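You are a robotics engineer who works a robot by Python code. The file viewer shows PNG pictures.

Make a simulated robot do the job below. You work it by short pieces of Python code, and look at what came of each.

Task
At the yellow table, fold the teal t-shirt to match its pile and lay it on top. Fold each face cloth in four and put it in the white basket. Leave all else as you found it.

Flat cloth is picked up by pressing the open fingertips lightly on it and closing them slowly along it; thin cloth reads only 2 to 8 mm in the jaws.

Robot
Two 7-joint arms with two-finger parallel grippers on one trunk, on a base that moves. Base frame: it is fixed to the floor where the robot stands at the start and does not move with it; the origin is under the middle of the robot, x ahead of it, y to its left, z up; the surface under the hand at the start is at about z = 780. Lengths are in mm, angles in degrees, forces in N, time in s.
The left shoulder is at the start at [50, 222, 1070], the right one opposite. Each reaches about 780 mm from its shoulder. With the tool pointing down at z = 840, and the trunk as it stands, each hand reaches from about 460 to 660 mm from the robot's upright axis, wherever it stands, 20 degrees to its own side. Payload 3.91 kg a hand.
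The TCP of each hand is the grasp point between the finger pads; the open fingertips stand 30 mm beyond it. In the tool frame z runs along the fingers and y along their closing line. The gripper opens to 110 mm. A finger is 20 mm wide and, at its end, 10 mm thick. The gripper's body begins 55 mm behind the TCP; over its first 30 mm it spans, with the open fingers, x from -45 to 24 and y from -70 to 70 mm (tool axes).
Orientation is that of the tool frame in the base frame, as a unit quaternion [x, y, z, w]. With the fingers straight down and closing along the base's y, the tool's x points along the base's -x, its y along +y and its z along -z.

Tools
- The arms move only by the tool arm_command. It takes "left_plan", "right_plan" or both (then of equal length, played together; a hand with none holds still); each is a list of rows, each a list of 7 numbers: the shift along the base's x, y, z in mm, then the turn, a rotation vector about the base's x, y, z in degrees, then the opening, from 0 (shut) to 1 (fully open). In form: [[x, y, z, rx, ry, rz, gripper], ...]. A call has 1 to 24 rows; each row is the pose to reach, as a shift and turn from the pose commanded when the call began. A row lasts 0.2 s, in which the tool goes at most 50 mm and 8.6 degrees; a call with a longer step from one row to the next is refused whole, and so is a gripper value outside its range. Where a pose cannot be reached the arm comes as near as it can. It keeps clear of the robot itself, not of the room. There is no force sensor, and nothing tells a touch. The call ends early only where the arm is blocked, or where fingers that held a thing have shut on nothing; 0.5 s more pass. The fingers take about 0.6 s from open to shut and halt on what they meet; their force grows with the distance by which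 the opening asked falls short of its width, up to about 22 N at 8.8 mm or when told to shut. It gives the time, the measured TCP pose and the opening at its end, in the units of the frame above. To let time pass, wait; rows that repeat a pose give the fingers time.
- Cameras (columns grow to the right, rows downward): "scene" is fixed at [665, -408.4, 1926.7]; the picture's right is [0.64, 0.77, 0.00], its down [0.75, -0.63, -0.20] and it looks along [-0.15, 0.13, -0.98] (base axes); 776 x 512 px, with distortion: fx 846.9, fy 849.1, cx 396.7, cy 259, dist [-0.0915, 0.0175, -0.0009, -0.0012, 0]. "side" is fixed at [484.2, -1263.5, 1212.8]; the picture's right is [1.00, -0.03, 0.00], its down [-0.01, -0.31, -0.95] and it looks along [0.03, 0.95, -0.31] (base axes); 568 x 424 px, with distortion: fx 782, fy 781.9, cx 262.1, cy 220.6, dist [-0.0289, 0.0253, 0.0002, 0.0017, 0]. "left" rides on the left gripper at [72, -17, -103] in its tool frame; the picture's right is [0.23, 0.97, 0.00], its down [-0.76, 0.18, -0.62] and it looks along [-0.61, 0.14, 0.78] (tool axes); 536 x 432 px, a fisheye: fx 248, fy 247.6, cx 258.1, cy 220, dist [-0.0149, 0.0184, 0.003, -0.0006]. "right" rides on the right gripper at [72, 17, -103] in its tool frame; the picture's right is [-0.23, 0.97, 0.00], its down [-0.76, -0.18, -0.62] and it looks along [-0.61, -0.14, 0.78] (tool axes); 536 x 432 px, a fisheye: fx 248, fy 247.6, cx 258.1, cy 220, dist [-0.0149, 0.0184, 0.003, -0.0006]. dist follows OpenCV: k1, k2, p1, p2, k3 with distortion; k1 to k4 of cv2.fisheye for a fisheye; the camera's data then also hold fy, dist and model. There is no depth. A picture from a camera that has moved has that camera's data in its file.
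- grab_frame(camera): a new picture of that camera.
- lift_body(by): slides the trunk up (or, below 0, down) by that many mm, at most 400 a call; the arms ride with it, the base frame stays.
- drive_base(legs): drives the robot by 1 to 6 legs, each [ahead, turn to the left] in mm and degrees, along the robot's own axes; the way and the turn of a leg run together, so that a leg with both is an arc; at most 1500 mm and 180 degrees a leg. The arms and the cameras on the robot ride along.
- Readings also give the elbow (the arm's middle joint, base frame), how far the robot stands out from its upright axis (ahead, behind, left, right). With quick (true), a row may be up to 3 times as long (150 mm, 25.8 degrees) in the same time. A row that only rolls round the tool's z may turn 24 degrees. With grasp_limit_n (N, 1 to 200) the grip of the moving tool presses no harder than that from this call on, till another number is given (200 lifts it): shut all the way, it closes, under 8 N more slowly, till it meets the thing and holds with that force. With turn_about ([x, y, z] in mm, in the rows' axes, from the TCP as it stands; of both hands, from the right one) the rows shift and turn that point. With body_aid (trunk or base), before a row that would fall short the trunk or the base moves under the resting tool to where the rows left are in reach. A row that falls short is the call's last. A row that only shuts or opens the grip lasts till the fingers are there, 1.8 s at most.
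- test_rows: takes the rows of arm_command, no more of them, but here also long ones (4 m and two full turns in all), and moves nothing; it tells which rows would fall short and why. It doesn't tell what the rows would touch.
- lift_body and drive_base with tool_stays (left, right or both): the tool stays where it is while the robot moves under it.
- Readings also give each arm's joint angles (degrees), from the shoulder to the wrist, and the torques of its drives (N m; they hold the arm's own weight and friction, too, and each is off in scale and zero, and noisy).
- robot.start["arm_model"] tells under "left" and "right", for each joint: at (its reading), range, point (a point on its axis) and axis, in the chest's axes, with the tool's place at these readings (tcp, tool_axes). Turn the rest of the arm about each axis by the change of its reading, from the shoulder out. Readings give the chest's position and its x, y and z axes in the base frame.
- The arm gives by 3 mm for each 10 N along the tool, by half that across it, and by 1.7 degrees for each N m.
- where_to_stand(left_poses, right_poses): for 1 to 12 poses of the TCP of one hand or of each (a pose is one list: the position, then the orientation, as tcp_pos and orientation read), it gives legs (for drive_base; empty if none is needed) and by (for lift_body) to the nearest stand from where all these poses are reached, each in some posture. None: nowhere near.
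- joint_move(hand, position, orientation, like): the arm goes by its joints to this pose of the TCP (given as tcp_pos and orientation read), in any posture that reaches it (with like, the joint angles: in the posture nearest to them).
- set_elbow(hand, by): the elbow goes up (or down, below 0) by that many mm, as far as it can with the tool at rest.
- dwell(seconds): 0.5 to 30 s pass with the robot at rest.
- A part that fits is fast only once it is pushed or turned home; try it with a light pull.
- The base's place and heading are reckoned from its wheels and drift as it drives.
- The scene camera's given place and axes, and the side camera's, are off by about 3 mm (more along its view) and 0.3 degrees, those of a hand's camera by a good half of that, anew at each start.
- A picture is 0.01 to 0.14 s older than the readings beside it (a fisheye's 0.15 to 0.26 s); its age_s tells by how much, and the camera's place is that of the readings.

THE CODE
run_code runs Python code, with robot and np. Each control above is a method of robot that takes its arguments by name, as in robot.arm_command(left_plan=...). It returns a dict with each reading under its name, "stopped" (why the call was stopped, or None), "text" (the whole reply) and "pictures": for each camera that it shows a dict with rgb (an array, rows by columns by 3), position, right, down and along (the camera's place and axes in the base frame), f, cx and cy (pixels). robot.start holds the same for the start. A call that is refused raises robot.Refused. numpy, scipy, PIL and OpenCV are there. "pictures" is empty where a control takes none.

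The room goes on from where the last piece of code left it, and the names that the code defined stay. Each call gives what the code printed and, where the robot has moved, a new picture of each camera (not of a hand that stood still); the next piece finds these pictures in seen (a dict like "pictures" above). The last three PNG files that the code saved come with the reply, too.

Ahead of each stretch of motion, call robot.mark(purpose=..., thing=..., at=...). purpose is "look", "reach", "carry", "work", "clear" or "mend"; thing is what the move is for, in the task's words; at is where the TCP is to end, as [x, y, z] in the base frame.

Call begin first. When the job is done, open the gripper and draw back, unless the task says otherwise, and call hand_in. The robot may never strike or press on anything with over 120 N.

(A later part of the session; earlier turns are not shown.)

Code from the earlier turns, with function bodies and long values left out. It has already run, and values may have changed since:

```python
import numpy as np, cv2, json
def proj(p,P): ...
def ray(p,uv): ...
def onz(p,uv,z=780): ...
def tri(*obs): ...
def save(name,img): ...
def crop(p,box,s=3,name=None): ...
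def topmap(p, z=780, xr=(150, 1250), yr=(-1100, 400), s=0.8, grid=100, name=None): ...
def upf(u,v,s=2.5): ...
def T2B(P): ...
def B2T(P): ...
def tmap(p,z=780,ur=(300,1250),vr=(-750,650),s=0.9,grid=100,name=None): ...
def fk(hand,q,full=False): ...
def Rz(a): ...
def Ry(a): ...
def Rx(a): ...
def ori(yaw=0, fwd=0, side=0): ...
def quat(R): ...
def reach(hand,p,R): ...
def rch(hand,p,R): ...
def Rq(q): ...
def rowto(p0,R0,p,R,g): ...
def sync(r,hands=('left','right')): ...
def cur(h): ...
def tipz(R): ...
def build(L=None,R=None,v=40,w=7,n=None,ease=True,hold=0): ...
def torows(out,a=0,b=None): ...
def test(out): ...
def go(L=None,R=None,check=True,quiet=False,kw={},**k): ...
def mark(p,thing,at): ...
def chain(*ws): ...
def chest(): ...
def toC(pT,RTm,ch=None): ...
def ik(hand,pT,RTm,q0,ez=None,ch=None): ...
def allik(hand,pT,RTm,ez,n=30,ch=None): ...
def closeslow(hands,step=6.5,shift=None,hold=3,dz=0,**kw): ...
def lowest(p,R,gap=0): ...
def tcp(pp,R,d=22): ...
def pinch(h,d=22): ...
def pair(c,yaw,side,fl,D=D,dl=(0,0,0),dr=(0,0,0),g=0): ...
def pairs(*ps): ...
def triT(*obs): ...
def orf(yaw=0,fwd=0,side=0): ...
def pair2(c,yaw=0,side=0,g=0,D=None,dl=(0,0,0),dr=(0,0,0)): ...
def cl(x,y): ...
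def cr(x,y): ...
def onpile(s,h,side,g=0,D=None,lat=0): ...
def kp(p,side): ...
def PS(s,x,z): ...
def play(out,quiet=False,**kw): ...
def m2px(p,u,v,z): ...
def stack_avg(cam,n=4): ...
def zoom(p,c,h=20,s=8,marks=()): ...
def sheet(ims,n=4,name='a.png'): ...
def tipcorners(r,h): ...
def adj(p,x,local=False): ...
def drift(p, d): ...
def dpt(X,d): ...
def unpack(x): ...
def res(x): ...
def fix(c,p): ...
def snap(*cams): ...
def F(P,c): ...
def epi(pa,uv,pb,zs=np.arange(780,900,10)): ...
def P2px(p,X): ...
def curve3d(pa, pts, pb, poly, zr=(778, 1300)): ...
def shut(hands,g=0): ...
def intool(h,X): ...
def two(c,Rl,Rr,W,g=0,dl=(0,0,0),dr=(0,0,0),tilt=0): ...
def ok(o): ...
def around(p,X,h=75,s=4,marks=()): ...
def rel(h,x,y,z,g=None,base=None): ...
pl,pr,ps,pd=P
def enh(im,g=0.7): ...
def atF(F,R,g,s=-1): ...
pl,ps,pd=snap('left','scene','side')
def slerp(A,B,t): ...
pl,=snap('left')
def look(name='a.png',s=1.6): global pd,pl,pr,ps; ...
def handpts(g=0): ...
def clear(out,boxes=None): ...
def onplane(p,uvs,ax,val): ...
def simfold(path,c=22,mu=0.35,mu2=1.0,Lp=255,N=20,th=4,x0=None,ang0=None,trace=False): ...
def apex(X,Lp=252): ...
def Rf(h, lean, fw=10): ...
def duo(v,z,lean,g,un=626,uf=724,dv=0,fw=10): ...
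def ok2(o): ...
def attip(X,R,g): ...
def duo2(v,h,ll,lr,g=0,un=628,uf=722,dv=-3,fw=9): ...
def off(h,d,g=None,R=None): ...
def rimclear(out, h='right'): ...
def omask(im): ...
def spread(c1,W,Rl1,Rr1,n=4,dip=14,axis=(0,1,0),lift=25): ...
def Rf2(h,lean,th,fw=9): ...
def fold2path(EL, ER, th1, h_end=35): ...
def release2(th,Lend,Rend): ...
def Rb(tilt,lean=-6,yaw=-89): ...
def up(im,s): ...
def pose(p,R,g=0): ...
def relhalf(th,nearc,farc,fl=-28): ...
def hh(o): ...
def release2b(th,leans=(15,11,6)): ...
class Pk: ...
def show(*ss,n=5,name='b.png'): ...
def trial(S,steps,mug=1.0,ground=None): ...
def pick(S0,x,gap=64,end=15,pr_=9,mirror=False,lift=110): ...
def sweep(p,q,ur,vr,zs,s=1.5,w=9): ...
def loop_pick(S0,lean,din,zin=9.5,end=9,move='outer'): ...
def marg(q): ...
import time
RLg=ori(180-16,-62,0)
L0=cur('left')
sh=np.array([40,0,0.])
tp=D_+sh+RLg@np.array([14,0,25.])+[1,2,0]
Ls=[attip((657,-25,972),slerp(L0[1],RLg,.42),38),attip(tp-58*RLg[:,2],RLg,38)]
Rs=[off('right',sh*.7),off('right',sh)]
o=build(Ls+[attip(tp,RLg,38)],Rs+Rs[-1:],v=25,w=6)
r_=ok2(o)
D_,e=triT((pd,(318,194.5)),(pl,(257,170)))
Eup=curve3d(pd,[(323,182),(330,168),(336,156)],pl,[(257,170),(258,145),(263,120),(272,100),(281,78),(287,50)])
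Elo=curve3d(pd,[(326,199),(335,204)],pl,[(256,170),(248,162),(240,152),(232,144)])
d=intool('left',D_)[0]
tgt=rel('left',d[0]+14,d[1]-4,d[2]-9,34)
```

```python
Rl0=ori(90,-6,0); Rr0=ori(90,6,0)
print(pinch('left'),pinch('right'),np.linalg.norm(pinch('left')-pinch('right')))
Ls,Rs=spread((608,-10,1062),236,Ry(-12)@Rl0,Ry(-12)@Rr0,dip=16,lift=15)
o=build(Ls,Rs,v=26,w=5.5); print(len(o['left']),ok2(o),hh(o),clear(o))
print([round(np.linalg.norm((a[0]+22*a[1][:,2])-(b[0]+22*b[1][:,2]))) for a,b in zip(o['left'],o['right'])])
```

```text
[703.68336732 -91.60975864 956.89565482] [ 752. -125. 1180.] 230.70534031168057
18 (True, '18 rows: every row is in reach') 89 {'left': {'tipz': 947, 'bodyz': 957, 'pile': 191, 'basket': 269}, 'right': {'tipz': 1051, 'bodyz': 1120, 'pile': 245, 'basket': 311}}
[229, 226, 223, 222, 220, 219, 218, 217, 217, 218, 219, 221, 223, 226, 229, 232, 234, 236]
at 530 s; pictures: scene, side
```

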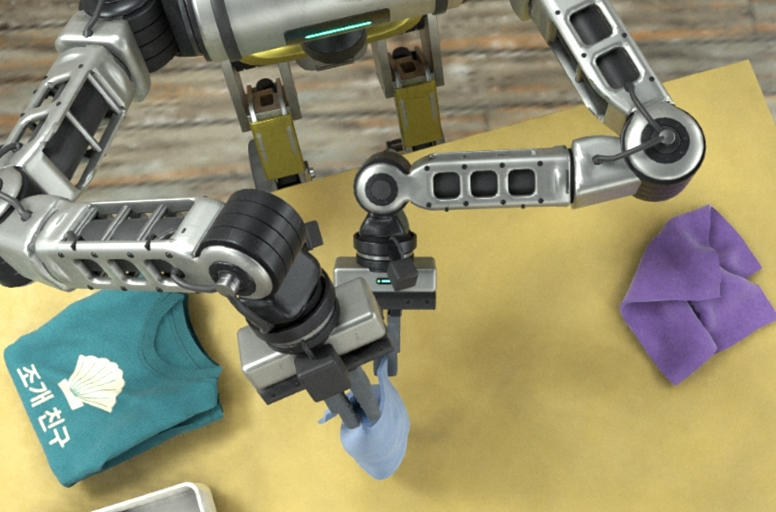

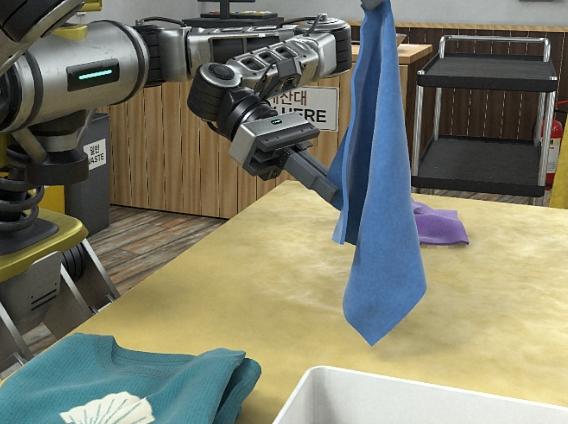

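```python
mark('work','blue face cloth',tuple(Rs[-1][0]))
go(Ls,Rs,v=26,w=5.5); time.sleep(2)
look()
sheet([zoom(pd,(290,190),147,3),zoom(ps,(430,280),147,3),zoom(pr,(280,150),110,4),zoom(pl,(265,150),110,4)],2,'b.png')
```

```text
18 rows: every row is in reach
t=533.8 stopped=None
left: T[ 603.   111.  1083.6] err[-0.4  0.7  0.2] z[ 0.2  -0.1  -0.97] y[-0.98  0.01 -0.2 ] gap 3.8 q[121.8, 49.6, -85.6, 116.5, -67.6, 96.4, -18.6] elb[ 472.  390. 1182.] tq[10.29, -3.31, 5.83, -2.58, -0.16, 0.15, -0.07]
right: T[ 603.7 -131.6 1083.1] err[ 0.2 -1.3 -0.3] z[ 0.2   0.11 -0.97] y[-0.98 -0.01 -0.21] gap 9.3 q[109.8, 32.9, -72.8, 110.2, 105.5, -101.2, -11.3] elb[ 512. -417. 1165.] tq[11.57, -0.58, 5.13, -1.94, -0.25, 0.1, -0.13]
base T[234.7 -39.9] hd -2.2 chest z 1071.6
at 536 s; pictures: scene, right, left, side, b.png
```

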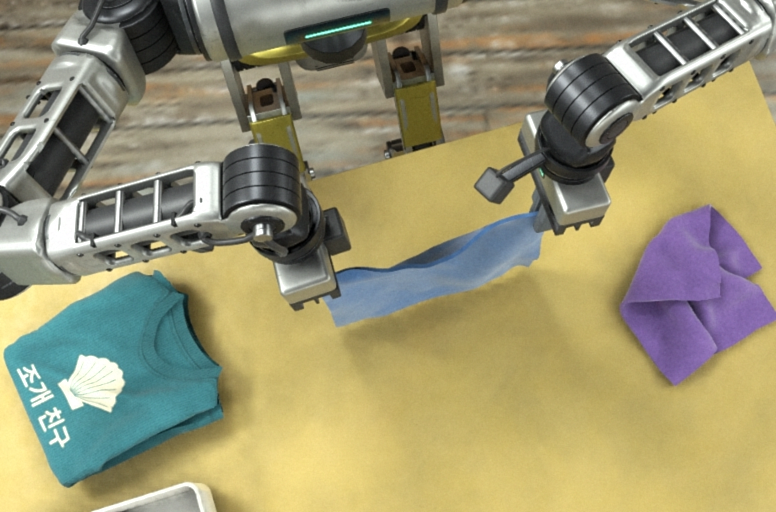

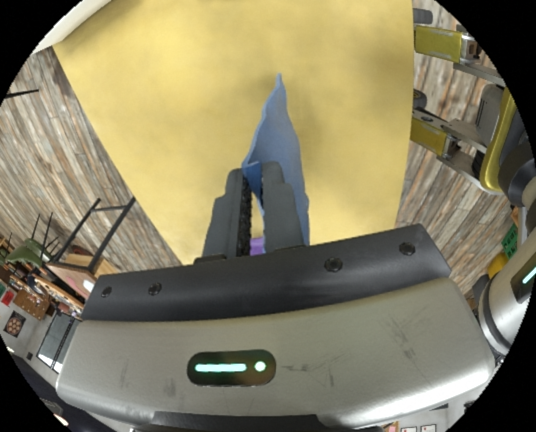

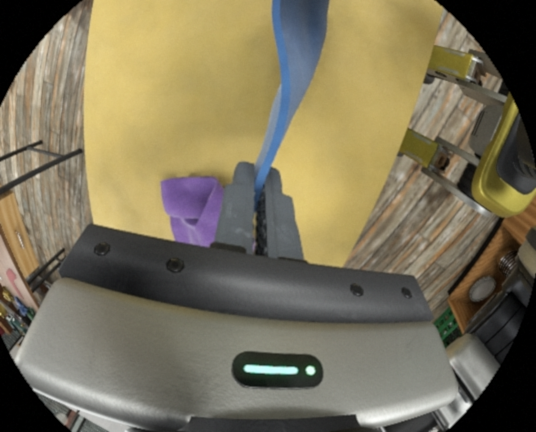

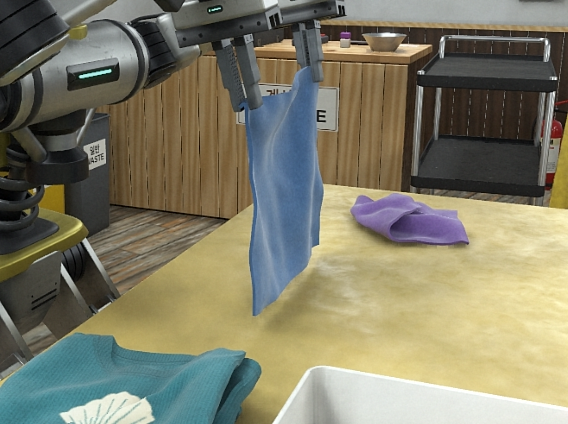

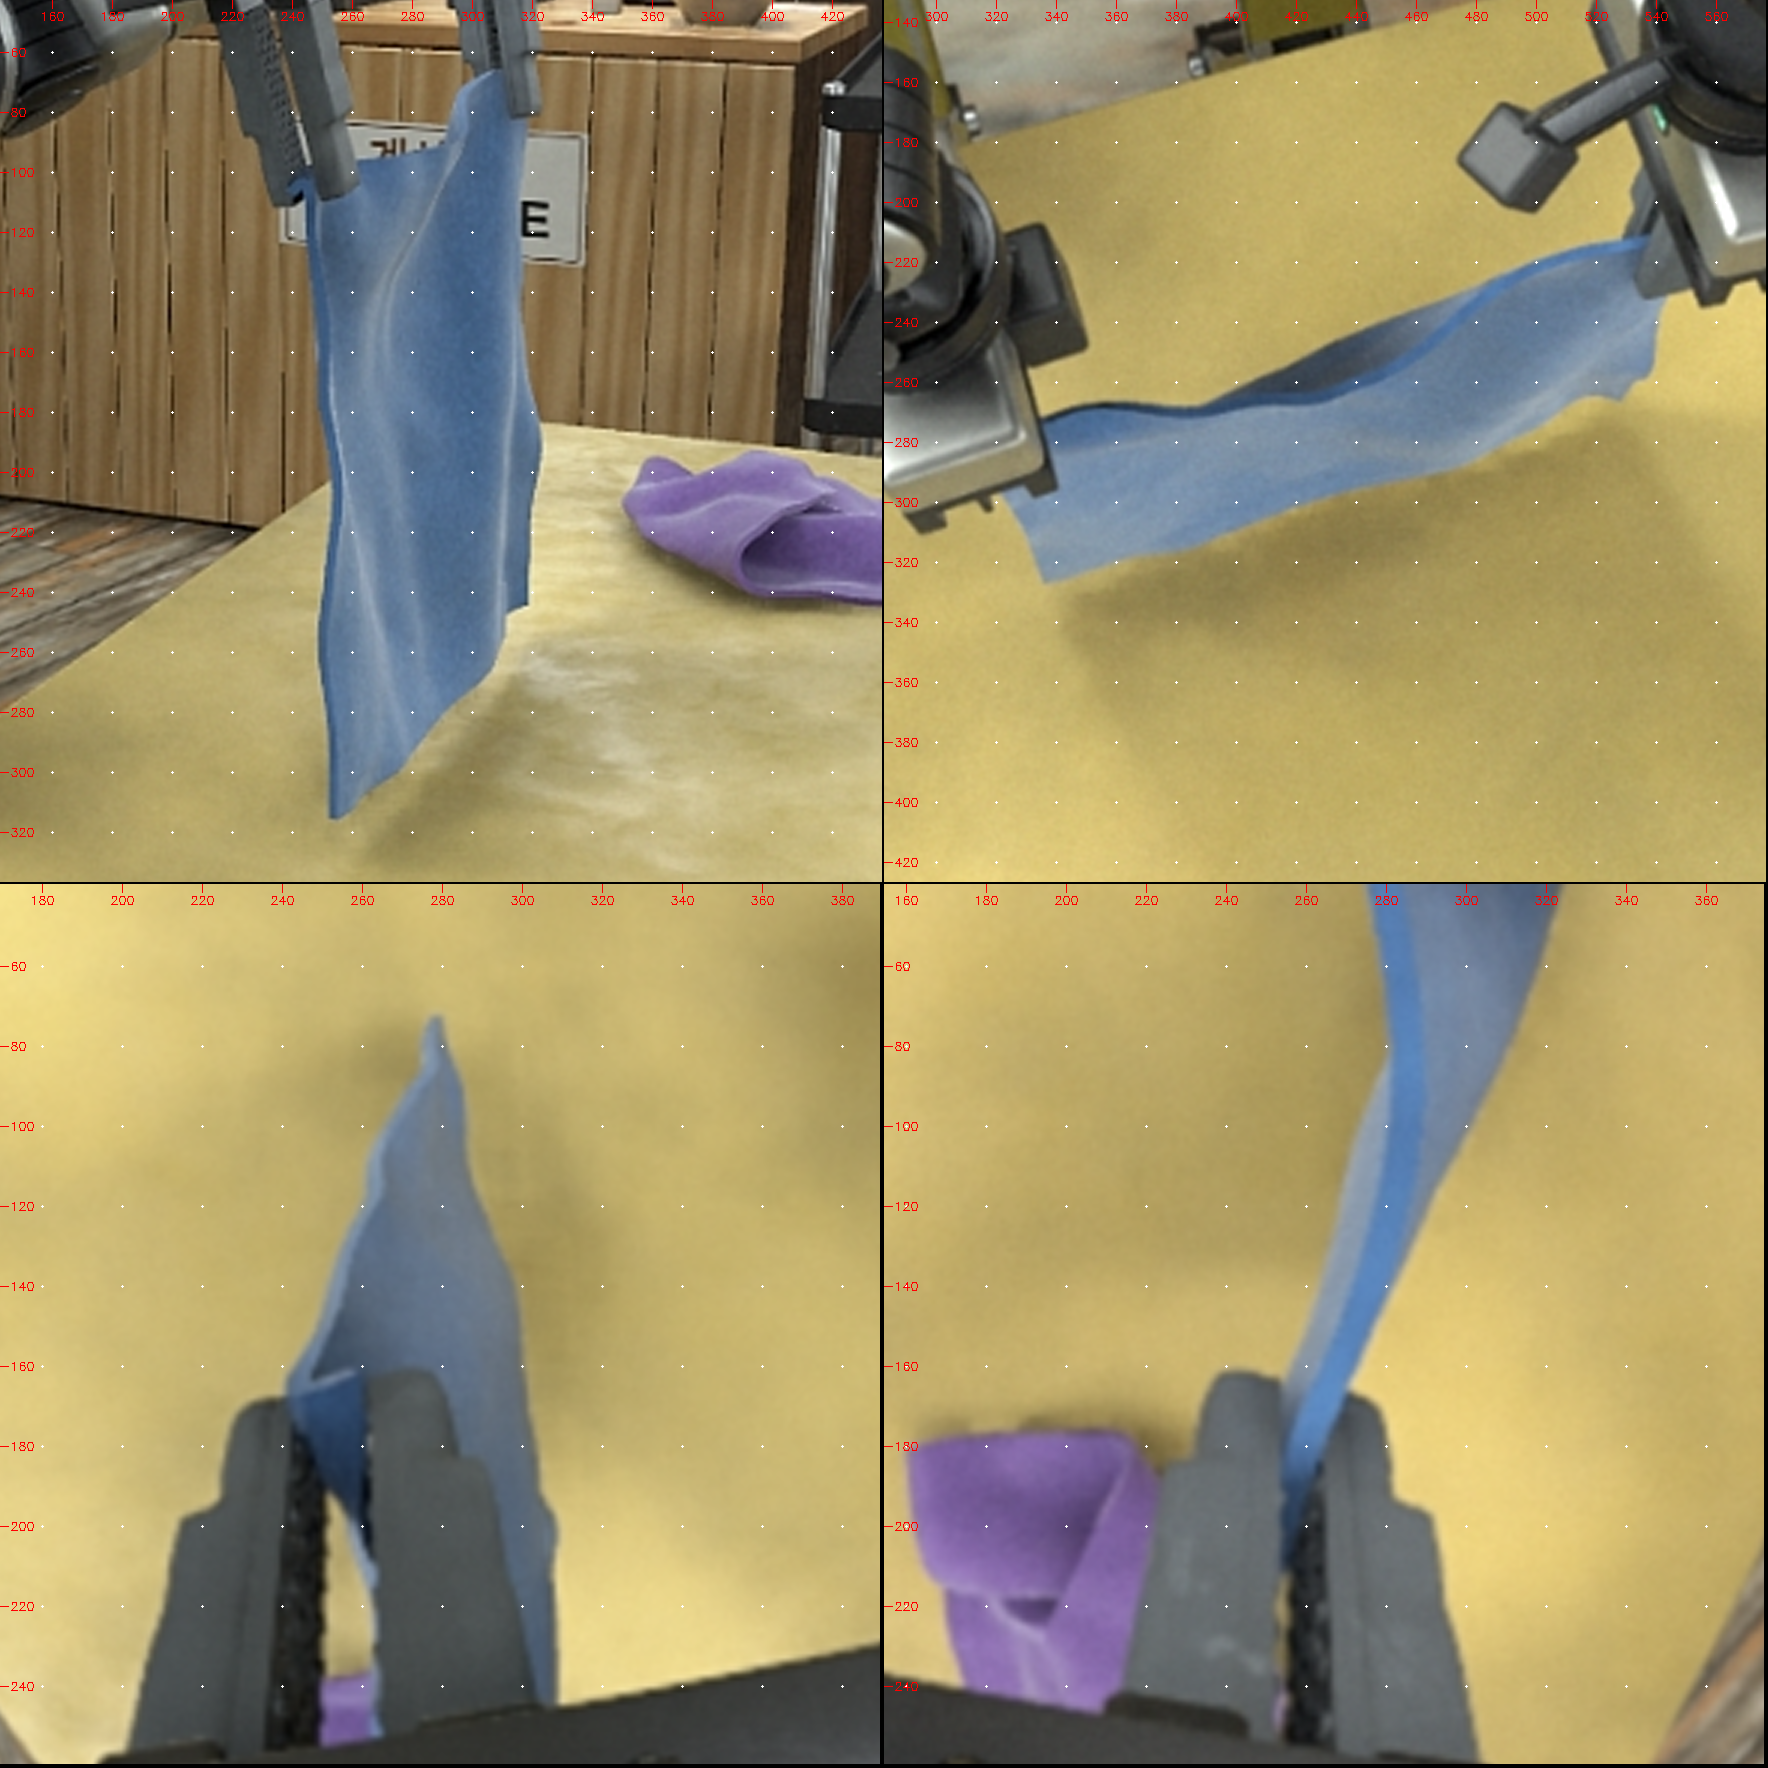

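```python
print('BR',triT((pd,(254,315)),(ps,(336.5,326)),(pr,(278.5,73))))
print('BL',triT((pd,(317,244)),(ps,(528,265))))
print('top R',triT((pd,(241,105)),(pr,(257,161))),triT((pd,(245,103)),(pr,(243,166))))
print('top edge',curve3d(ps,[(540,213),(520,215),(500,222),(480,232),(460,252),(440,263),(420,266)],pd,[(309,66),(303,68),(296,73),(293,83),(288,92),(275,95),(262,96)]))
```

```text
BR (array([ 619.6, -137.5,  799.6]), [[1.1, -0.5], [0.4, 0.1], [0.7, -1.0]])
BL (array([613. , 134. , 801.3]), [[-0.0, -0.0], [0.0, 0.1]])
top R (array([ 603.6, -142.5, 1060.3]), [[-0.4, 0.2], [-0.6, 0.6]]) (array([ 610. , -143.1, 1063.7]), [[0.5, -0.4], [0.9, -0.9]])
top edge [[ 6.0400e+02  1.0500e+02  1.0768e+03  6.0000e-01]
 [ 5.9990e+02  8.4500e+01  1.0754e+03  1.0000e-01]
 [ 6.0090e+02  6.2500e+01  1.0738e+03  1.0000e-01]
 [ 6.0350e+02  4.0700e+01  1.0652e+03  1.0000e-01]
 [ 6.2120e+02  1.1800e+01  1.0826e+03  1.0000e-01]
 [ 6.2660e+02 -1.1300e+01  1.0839e+03  2.0000e-01]
 [ 6.1950e+02 -2.9700e+01  1.0599e+03  1.0000e-01]]
at 536 s; pictures: none, as the robot has not moved
```

```python
Ls,Rs=pairs(two((610,-9,1043),Rl0,Rr0,239,tilt=12),two((630,-9,1031),Rl0,Rr0,241,tilt=11),two((661,-9,1016),Rl0,Rr0,243,tilt=10),two((700,-9,982),Rl0,Rr0,244,tilt=10),two((742,-9,937),Rl0,Rr0,244,tilt=10))
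mark('work','blue face cloth',tuple(Rs[-1][0]))
go(Ls,Rs,v=20,w=4)
look()
sheet([zoom(pd,(330,250),110,4),zoom(ps,(450,330),110,4),zoom(pr,(320,150),110,4),zoom(pl,(300,150),110,4)],2,'b.png')
```

```text
12 rows: every row is in reach
t=538.7 stopped=None
left: T[737.7 115.6 958.6] err[-0.5  0.3  0.1] z[ 0.17 -0.1  -0.98] y[-0.98 -0.   -0.18] gap 3.8 q[104.2, 42.1, -95.7, 95.3, -84.1, 82.2, -35.4] elb[ 523.  358. 1127.] tq[13.59, -1.49, 6.88, -0.57, -0.17, 0.1, -0.11]
right: T[ 738.2 -133.8  958.2] err[-0.  -0.5 -0.3] z[ 0.17  0.1  -0.98] y[-0.98 -0.01 -0.17] gap 9.3 q[95.3, 26.8, -83.7, 87.5, 88.8, -88.6, -31.8] elb[ 543. -388. 1098.] tq[13.86, 0.42, 6.11, -0.68, -0.14, 0.28, -0.11]
base T[234.7 -39.9] hd -2.2 chest z 1071.0
at 539 s; pictures: scene, right, left, side, b.png
```

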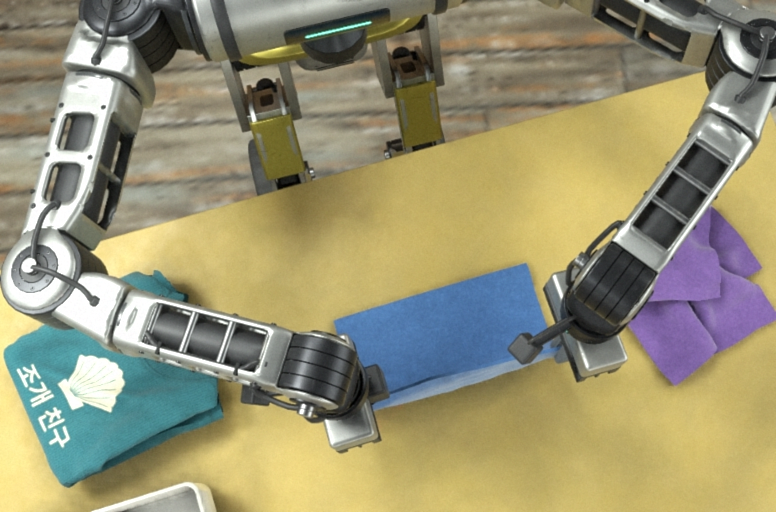

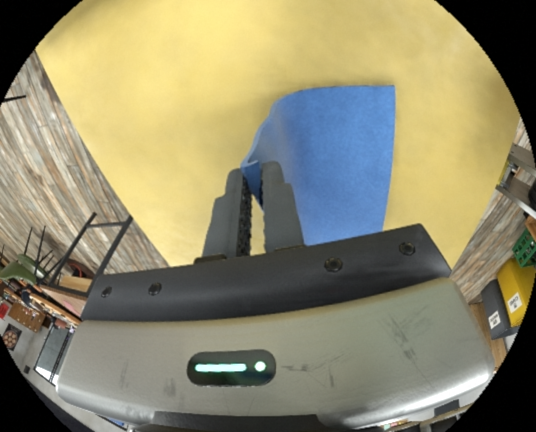

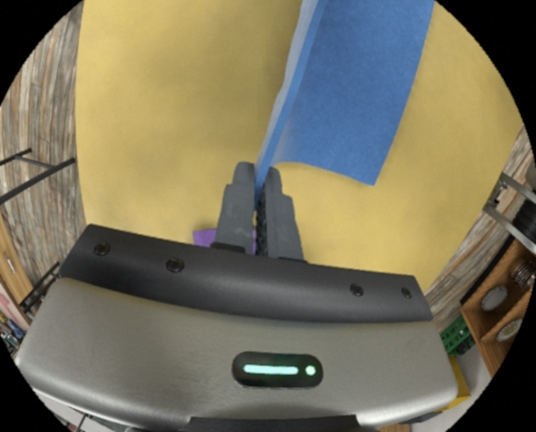

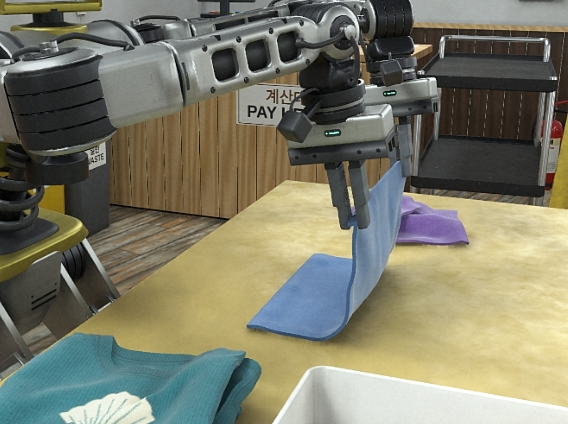

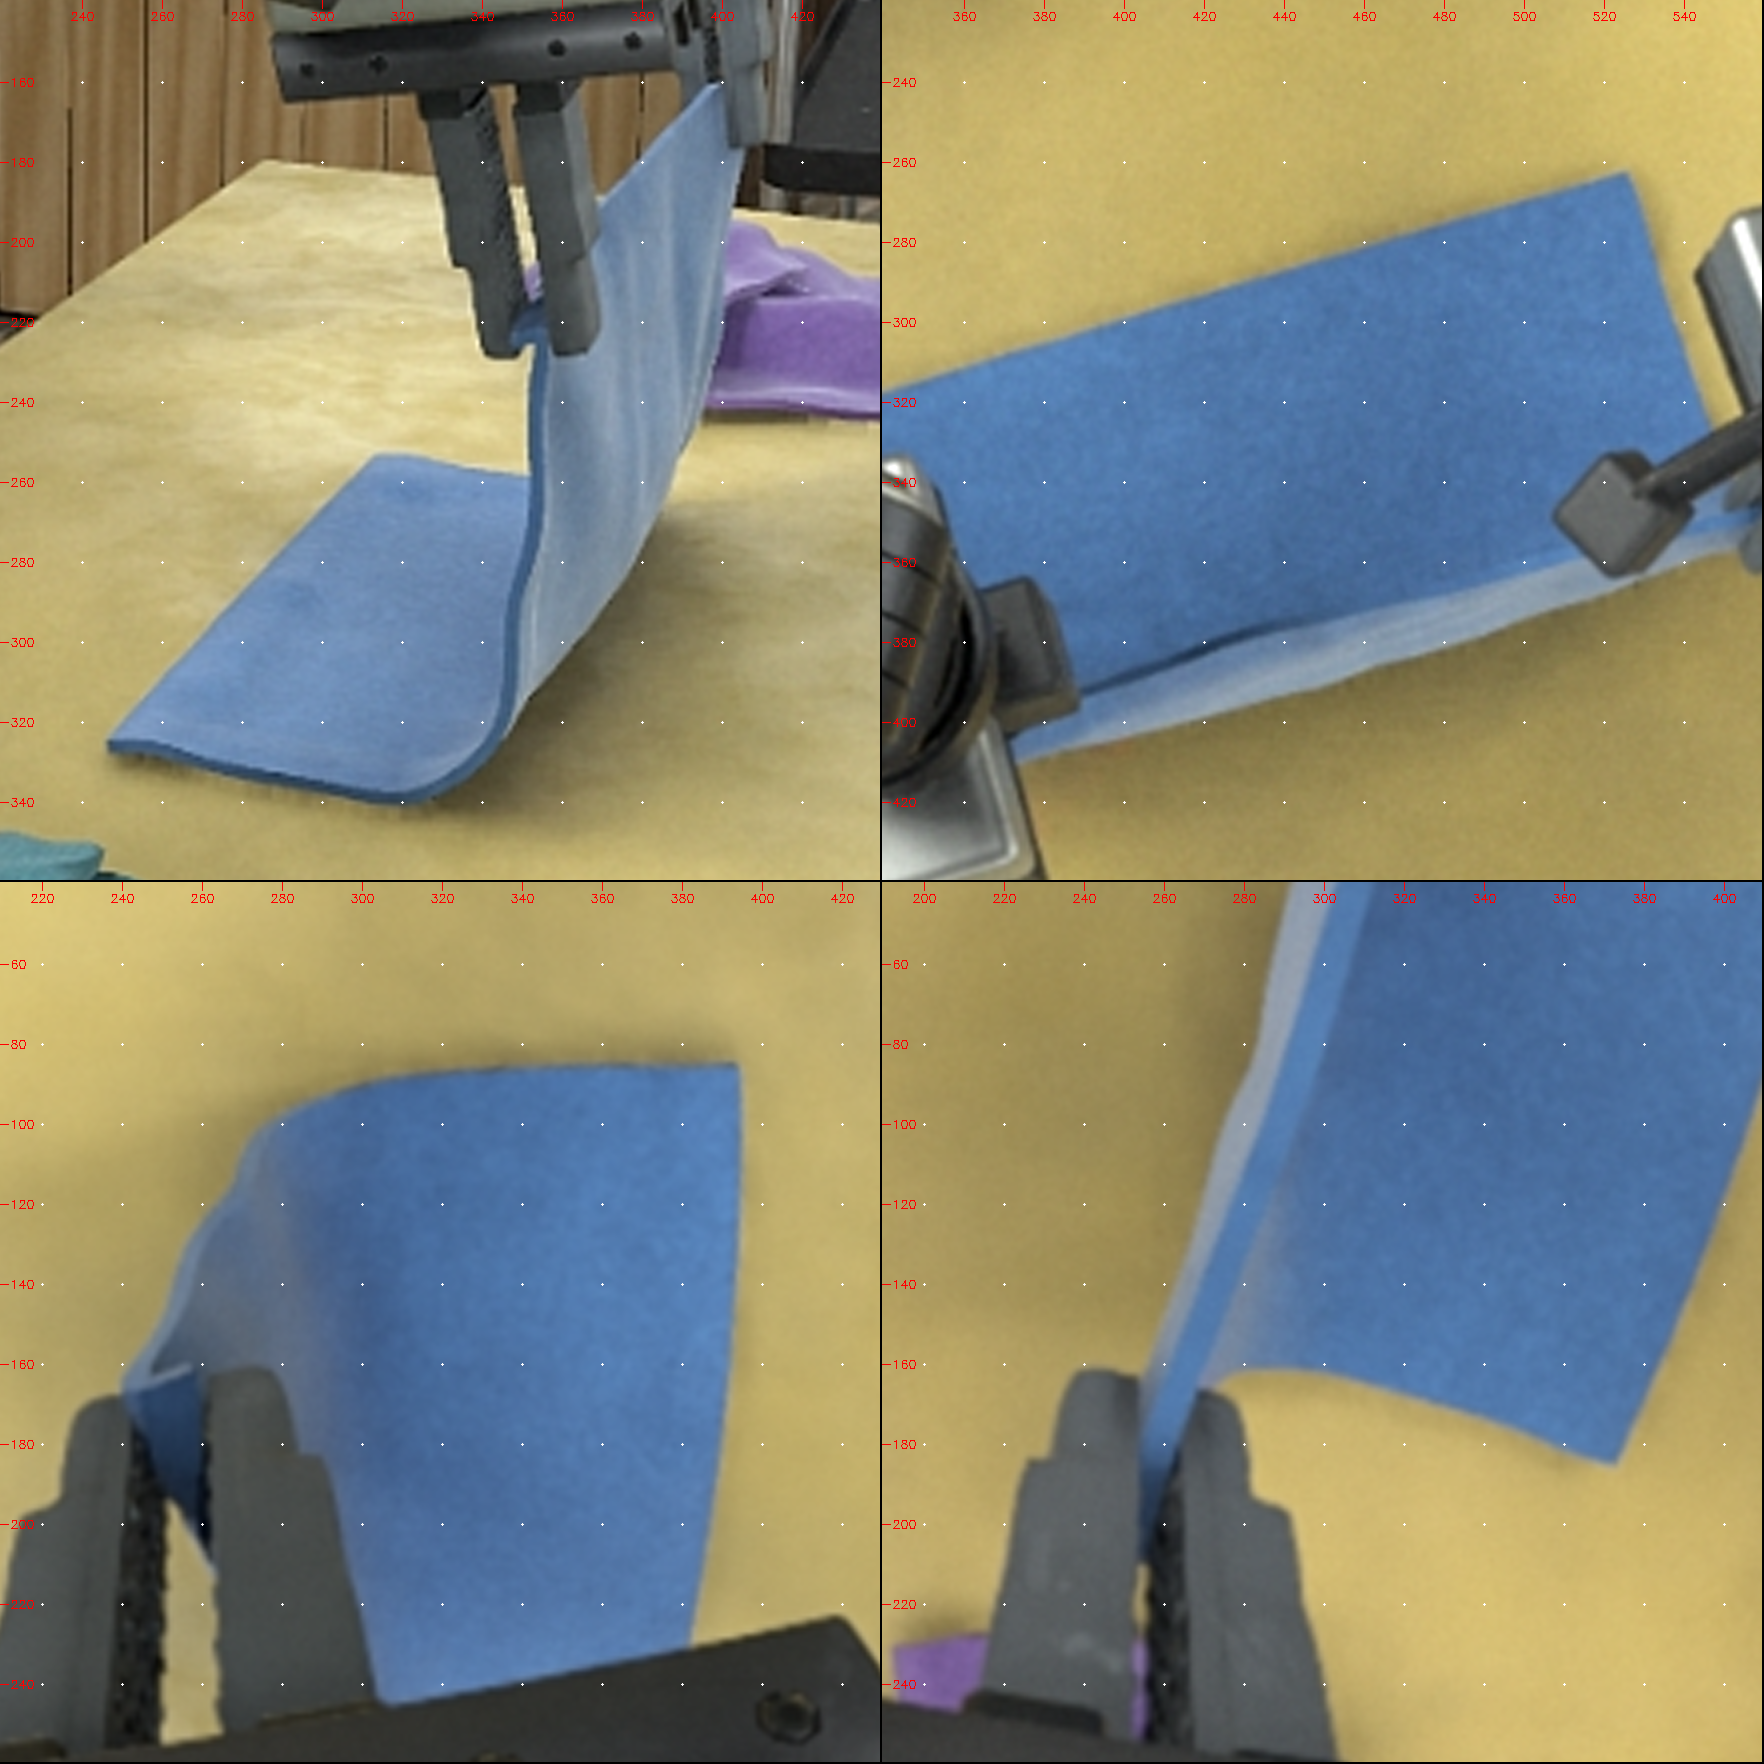

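```python
HR_=onplane(pr,[(394,85)],2,784)[0]; HL_=onplane(ps,[(526,262.5)],2,784)[0]; print(HR_,HL_,onplane(pl,[(373,185)],2,784),onplane(ps,[(334,320)],2,784))
th=np.degrees(np.arctan2(-(HL_-HR_)[0],(HL_-HR_)[1])); eu,ev=Rz(th)[:,0],Rz(th)[:,1]; print(th,np.linalg.norm(HL_-HR_))
pR=HR_+18*eu+14*ev; pL=HL_+24*eu-15*ev; pR[2]=pL[2]=808; print(pR,pL,np.linalg.norm(pL-pR))
mR=(pinch('right')+pR)/2+[6,0,2]; mL=(pinch('left')+pL)/2+[6,0,2]
Ls=[pose(mL,Rz(th/2)@Ry(-19)@Rl0),pose(pL,Rz(th)@Ry(-30)@Rl0)]; Rs=[pose(mR,Rz(th/2)@Ry(-19)@Rr0),pose(pR,Rz(th)@Ry(-30)@Rr0)]
o=build(Ls,Rs,v=20,w=4); print(ok2(o),clear(o),hh(o))
```

```text
[ 610.84286399 -139.6428035   784.        ] [606.34997829 136.13263201 784.        ] [[609.04333197 133.82035178 784.        ]] [[ 608.49460238 -139.57263317  784.        ]]
0.9333703566429533 275.81203173265243
[ 628.61242033 -125.35144711  808.        ] [630.59113882 121.52557426 808.        ] 246.88495095489282
(True, '11 rows: every row is in reach') {'left': {'tipz': 795, 'bodyz': 835, 'pile': 327, 'basket': 409}, 'right': {'tipz': 795, 'bodyz': 837, 'pile': 59, 'basket': 170}} 129
at 540 s; pictures: scene, side
```

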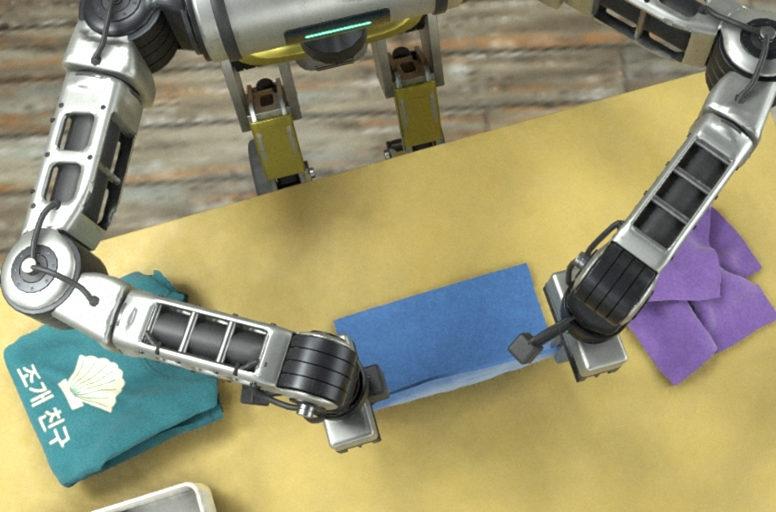

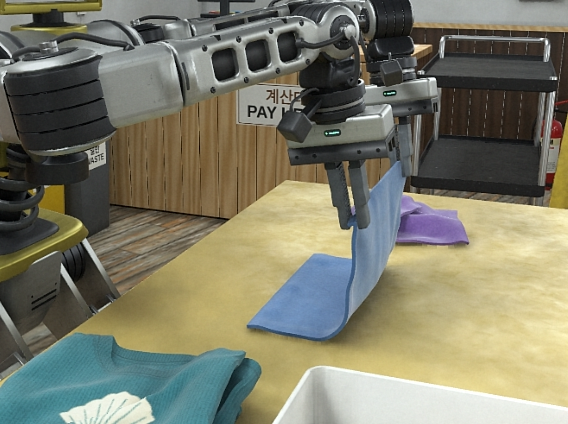

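```python
import time
print(pinch('left'),pinch('right'))
print(len(Ls),len(Rs))
for a in Rs: print(a)
```

```text
[742. 113. 937.] [ 742. -131.  937.]
2 2
(array([ 684.20191467, -130.53329317,  895.18745637]), array([[ 0.04213049, -0.94548721,  0.32292252],
       [-0.99421172, -0.00770135,  0.10716226],
       [-0.0988336 , -0.32556815, -0.94033893]]), 0)
(array([ 617.71159117, -127.8289729 ,  826.94818697]), array([[ 0.06845773, -0.86591049,  0.49549223],
       [-0.99353857, -0.01410726,  0.11261481],
       [-0.0905243 , -0.5       , -0.86128123]]), 0)
at 540 s; pictures: none, as the robot has not moved
```

```python
look()
sheet([pl['rgb'],pr['rgb'],ps['rgb'],pd['rgb']],2,'a.png')
for a in Ls: print(a[0]+a[1][:,2]*22)
for a in Rs: print(a[0]+a[1][:,2]*22)
```

```text
[692.29556941 117.26278713 874.5       ]
[630.59113882 121.52557426 808.        ]
[ 691.30621017 -128.17572356  874.5       ]
[ 628.61242033 -125.35144711  808.        ]
at 540 s; pictures: a.png
```

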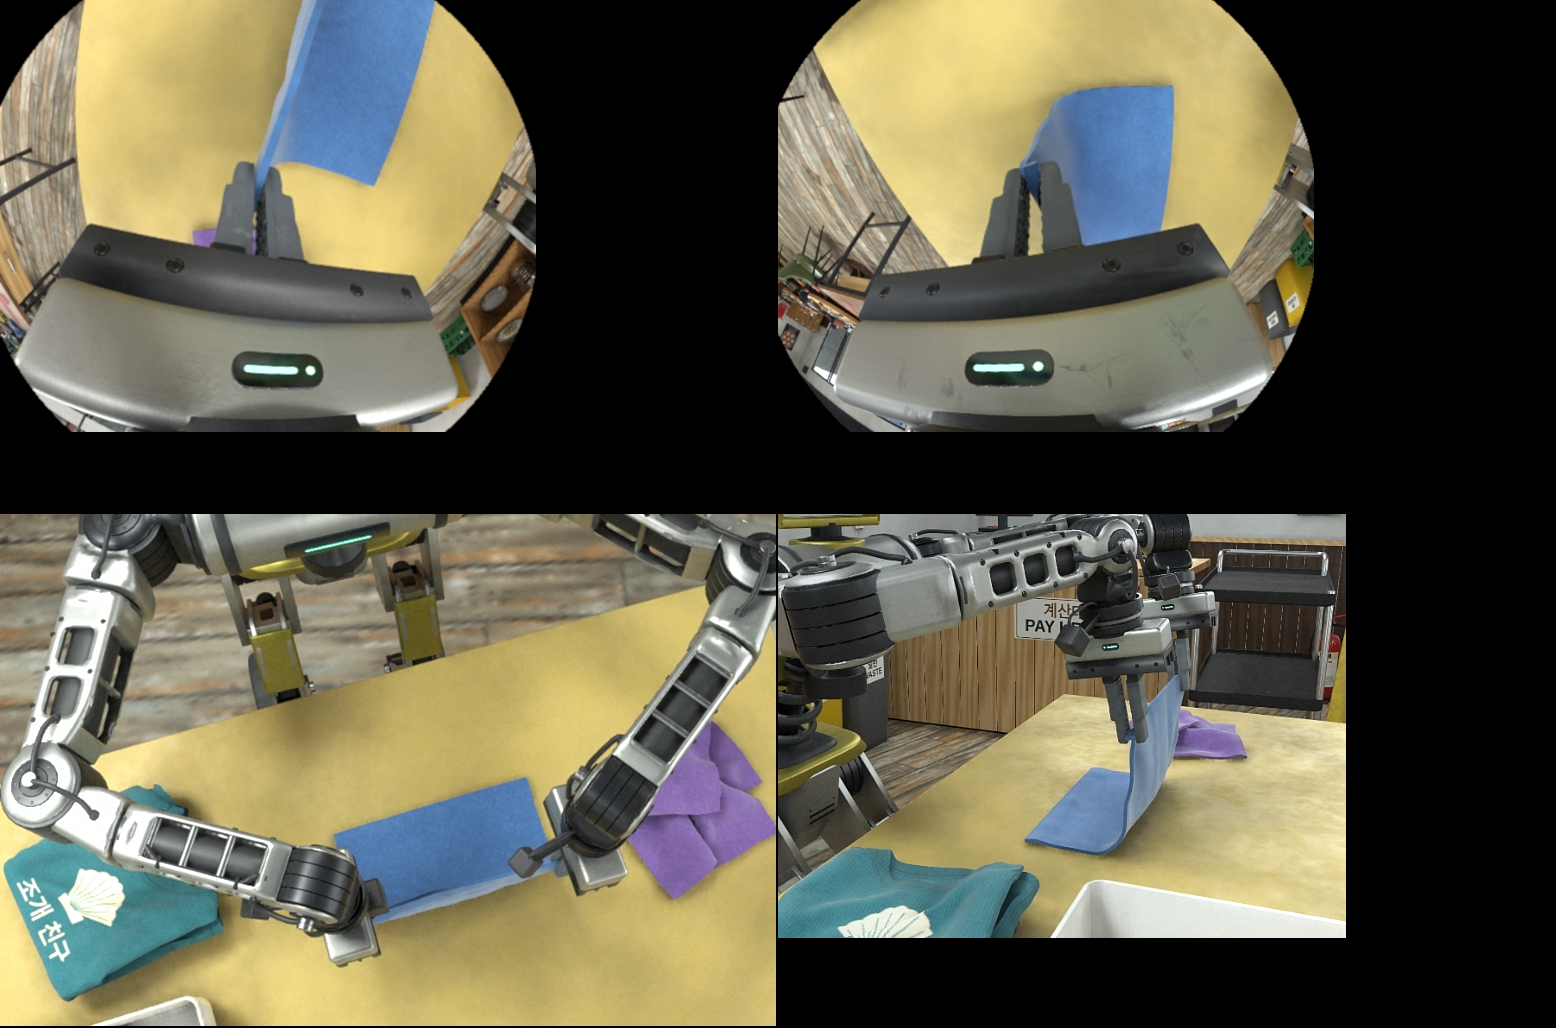

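```python
Ls[1]=(Ls[1][0]+[0,-0.8,0],Ls[1][1],0); Rs[1]=(Rs[1][0]+[0,0.8,0],Rs[1][1],0)
mark('work','blue face cloth',Rs[1][0]); go(Ls,Rs,v=20,w=4)
look(); sheet([pl['rgb'],pr['rgb'],ps['rgb'],pd['rgb']],2,'a.png')
```

```text
11 rows: every row is in reach
t=542.1 stopped=None
left: T[619.6 123.5 826.7] err[-0.   0.6 -0.2] z[ 0.5  -0.1  -0.86] y[-0.87 -0.01 -0.5 ] gap 3.8 q[90.1, 57.7, -109.7, 137.2, -135.7, 69.4, 1.5] elb[ 472.  417. 1061.] tq[9.5, -0.13, 5.55, 1.18, -0.49, 0.18, -0.1]
right: T[ 617.6 -127.1  827.2] err[-0.1 -0.1  0.3] z[ 0.49  0.12 -0.86] y[-0.87 -0.02 -0.5 ] gap 9.6 q[81.4, 37.3, -98.8, 129.8, 45.3, -78.8, 3.8] elb[ 513. -435. 1028.] tq[10.44, -0.25, 5.14, 1.26, -0.43, -0.02, -0.06]
base T[234.7 -39.9] hd -2.2 chest z 1067.5
at 542 s; pictures: scene, right, left, side, a.png
```

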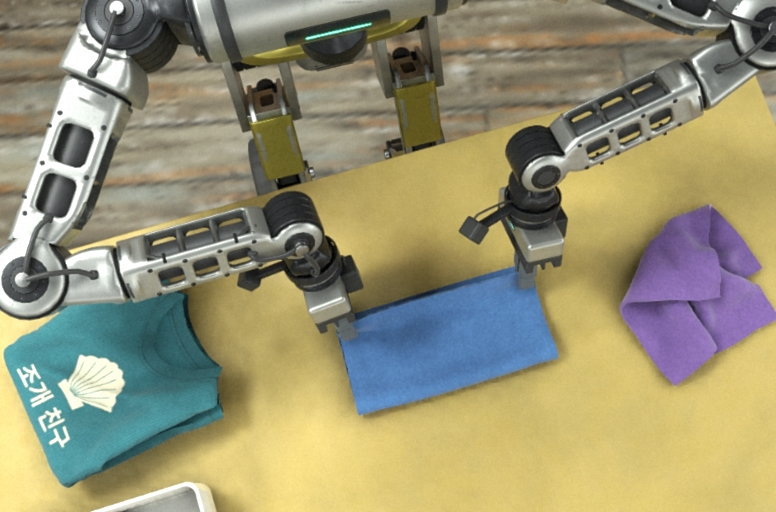

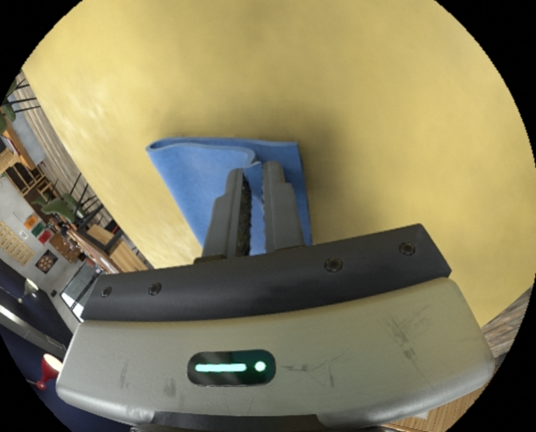

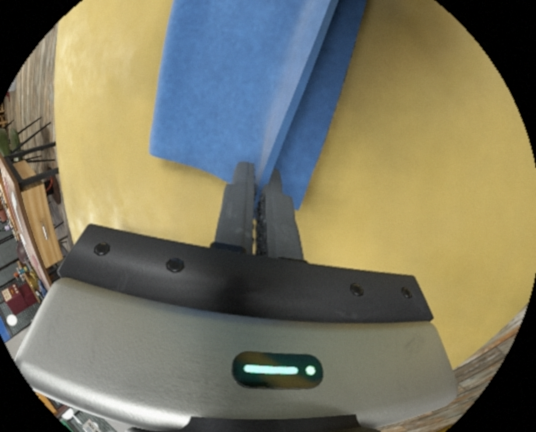

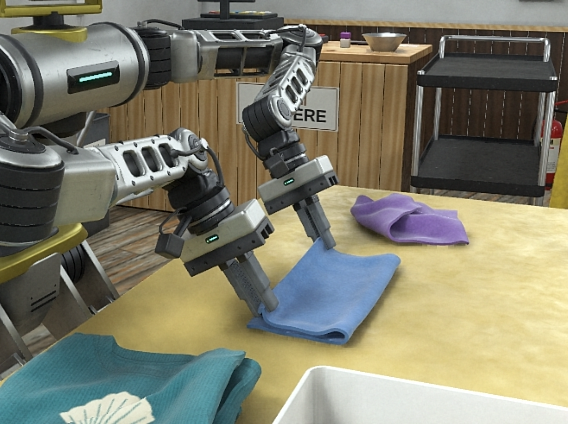

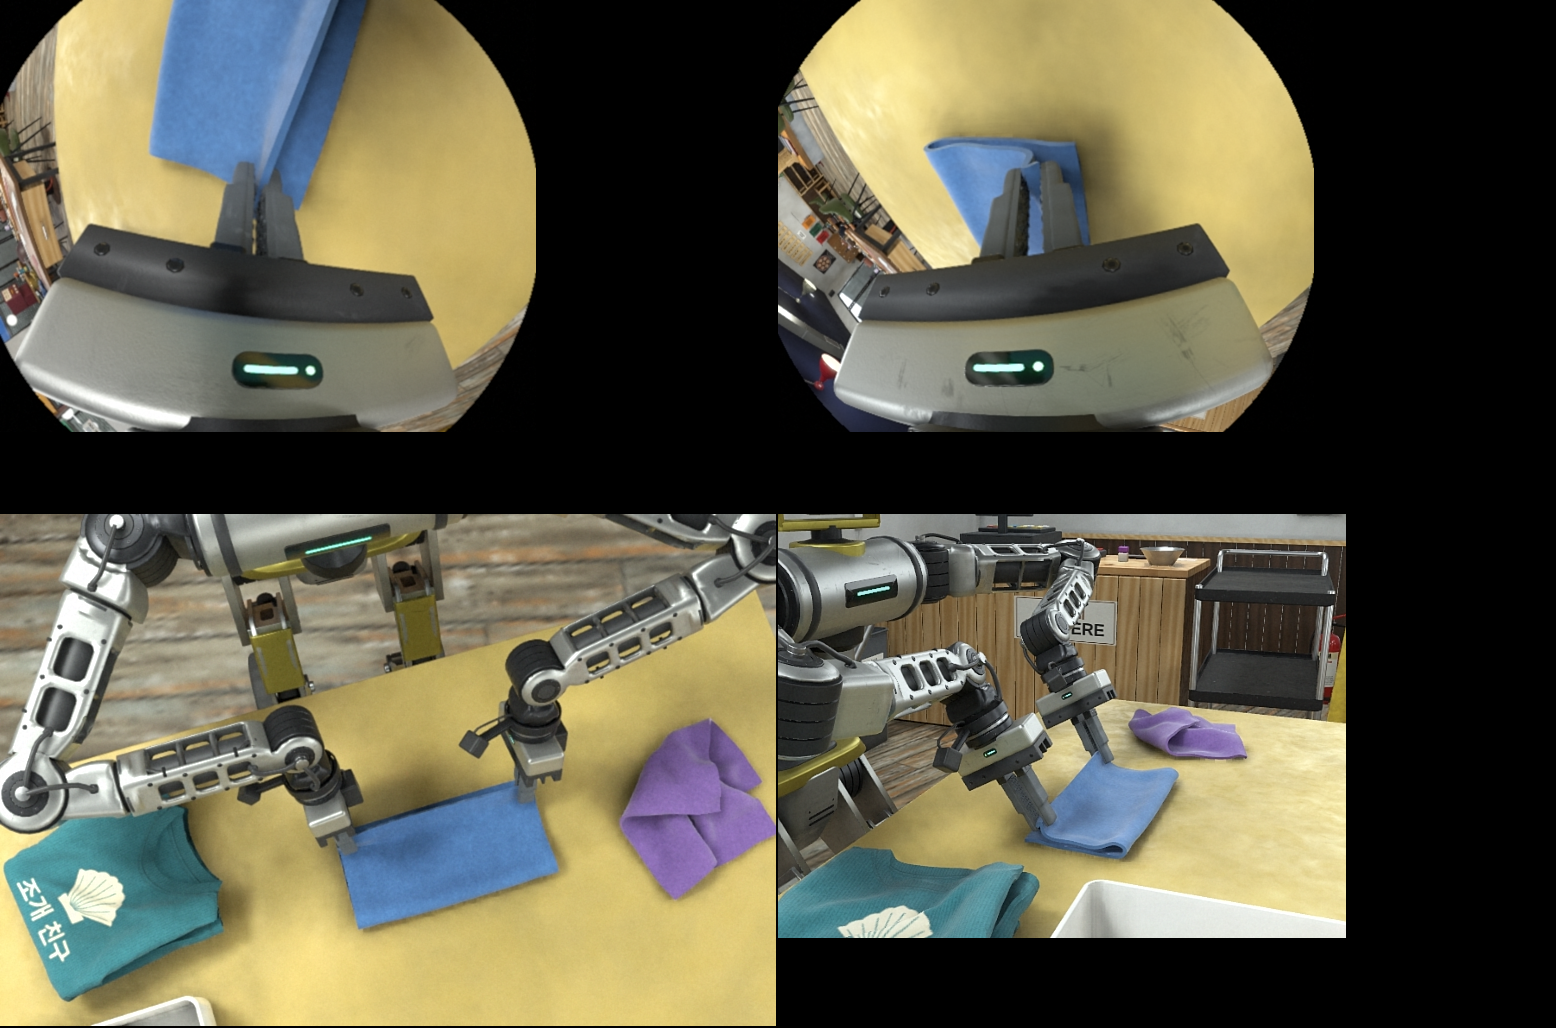

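```python
sheet([zoom(pr,(255,170),55,8),zoom(pd,(290,305),55,8),zoom(pl,(265,175),55,8),zoom(ps,(360,340),55,8)],2,'a.png')
```

```text
at 542 s; pictures: a.png
```

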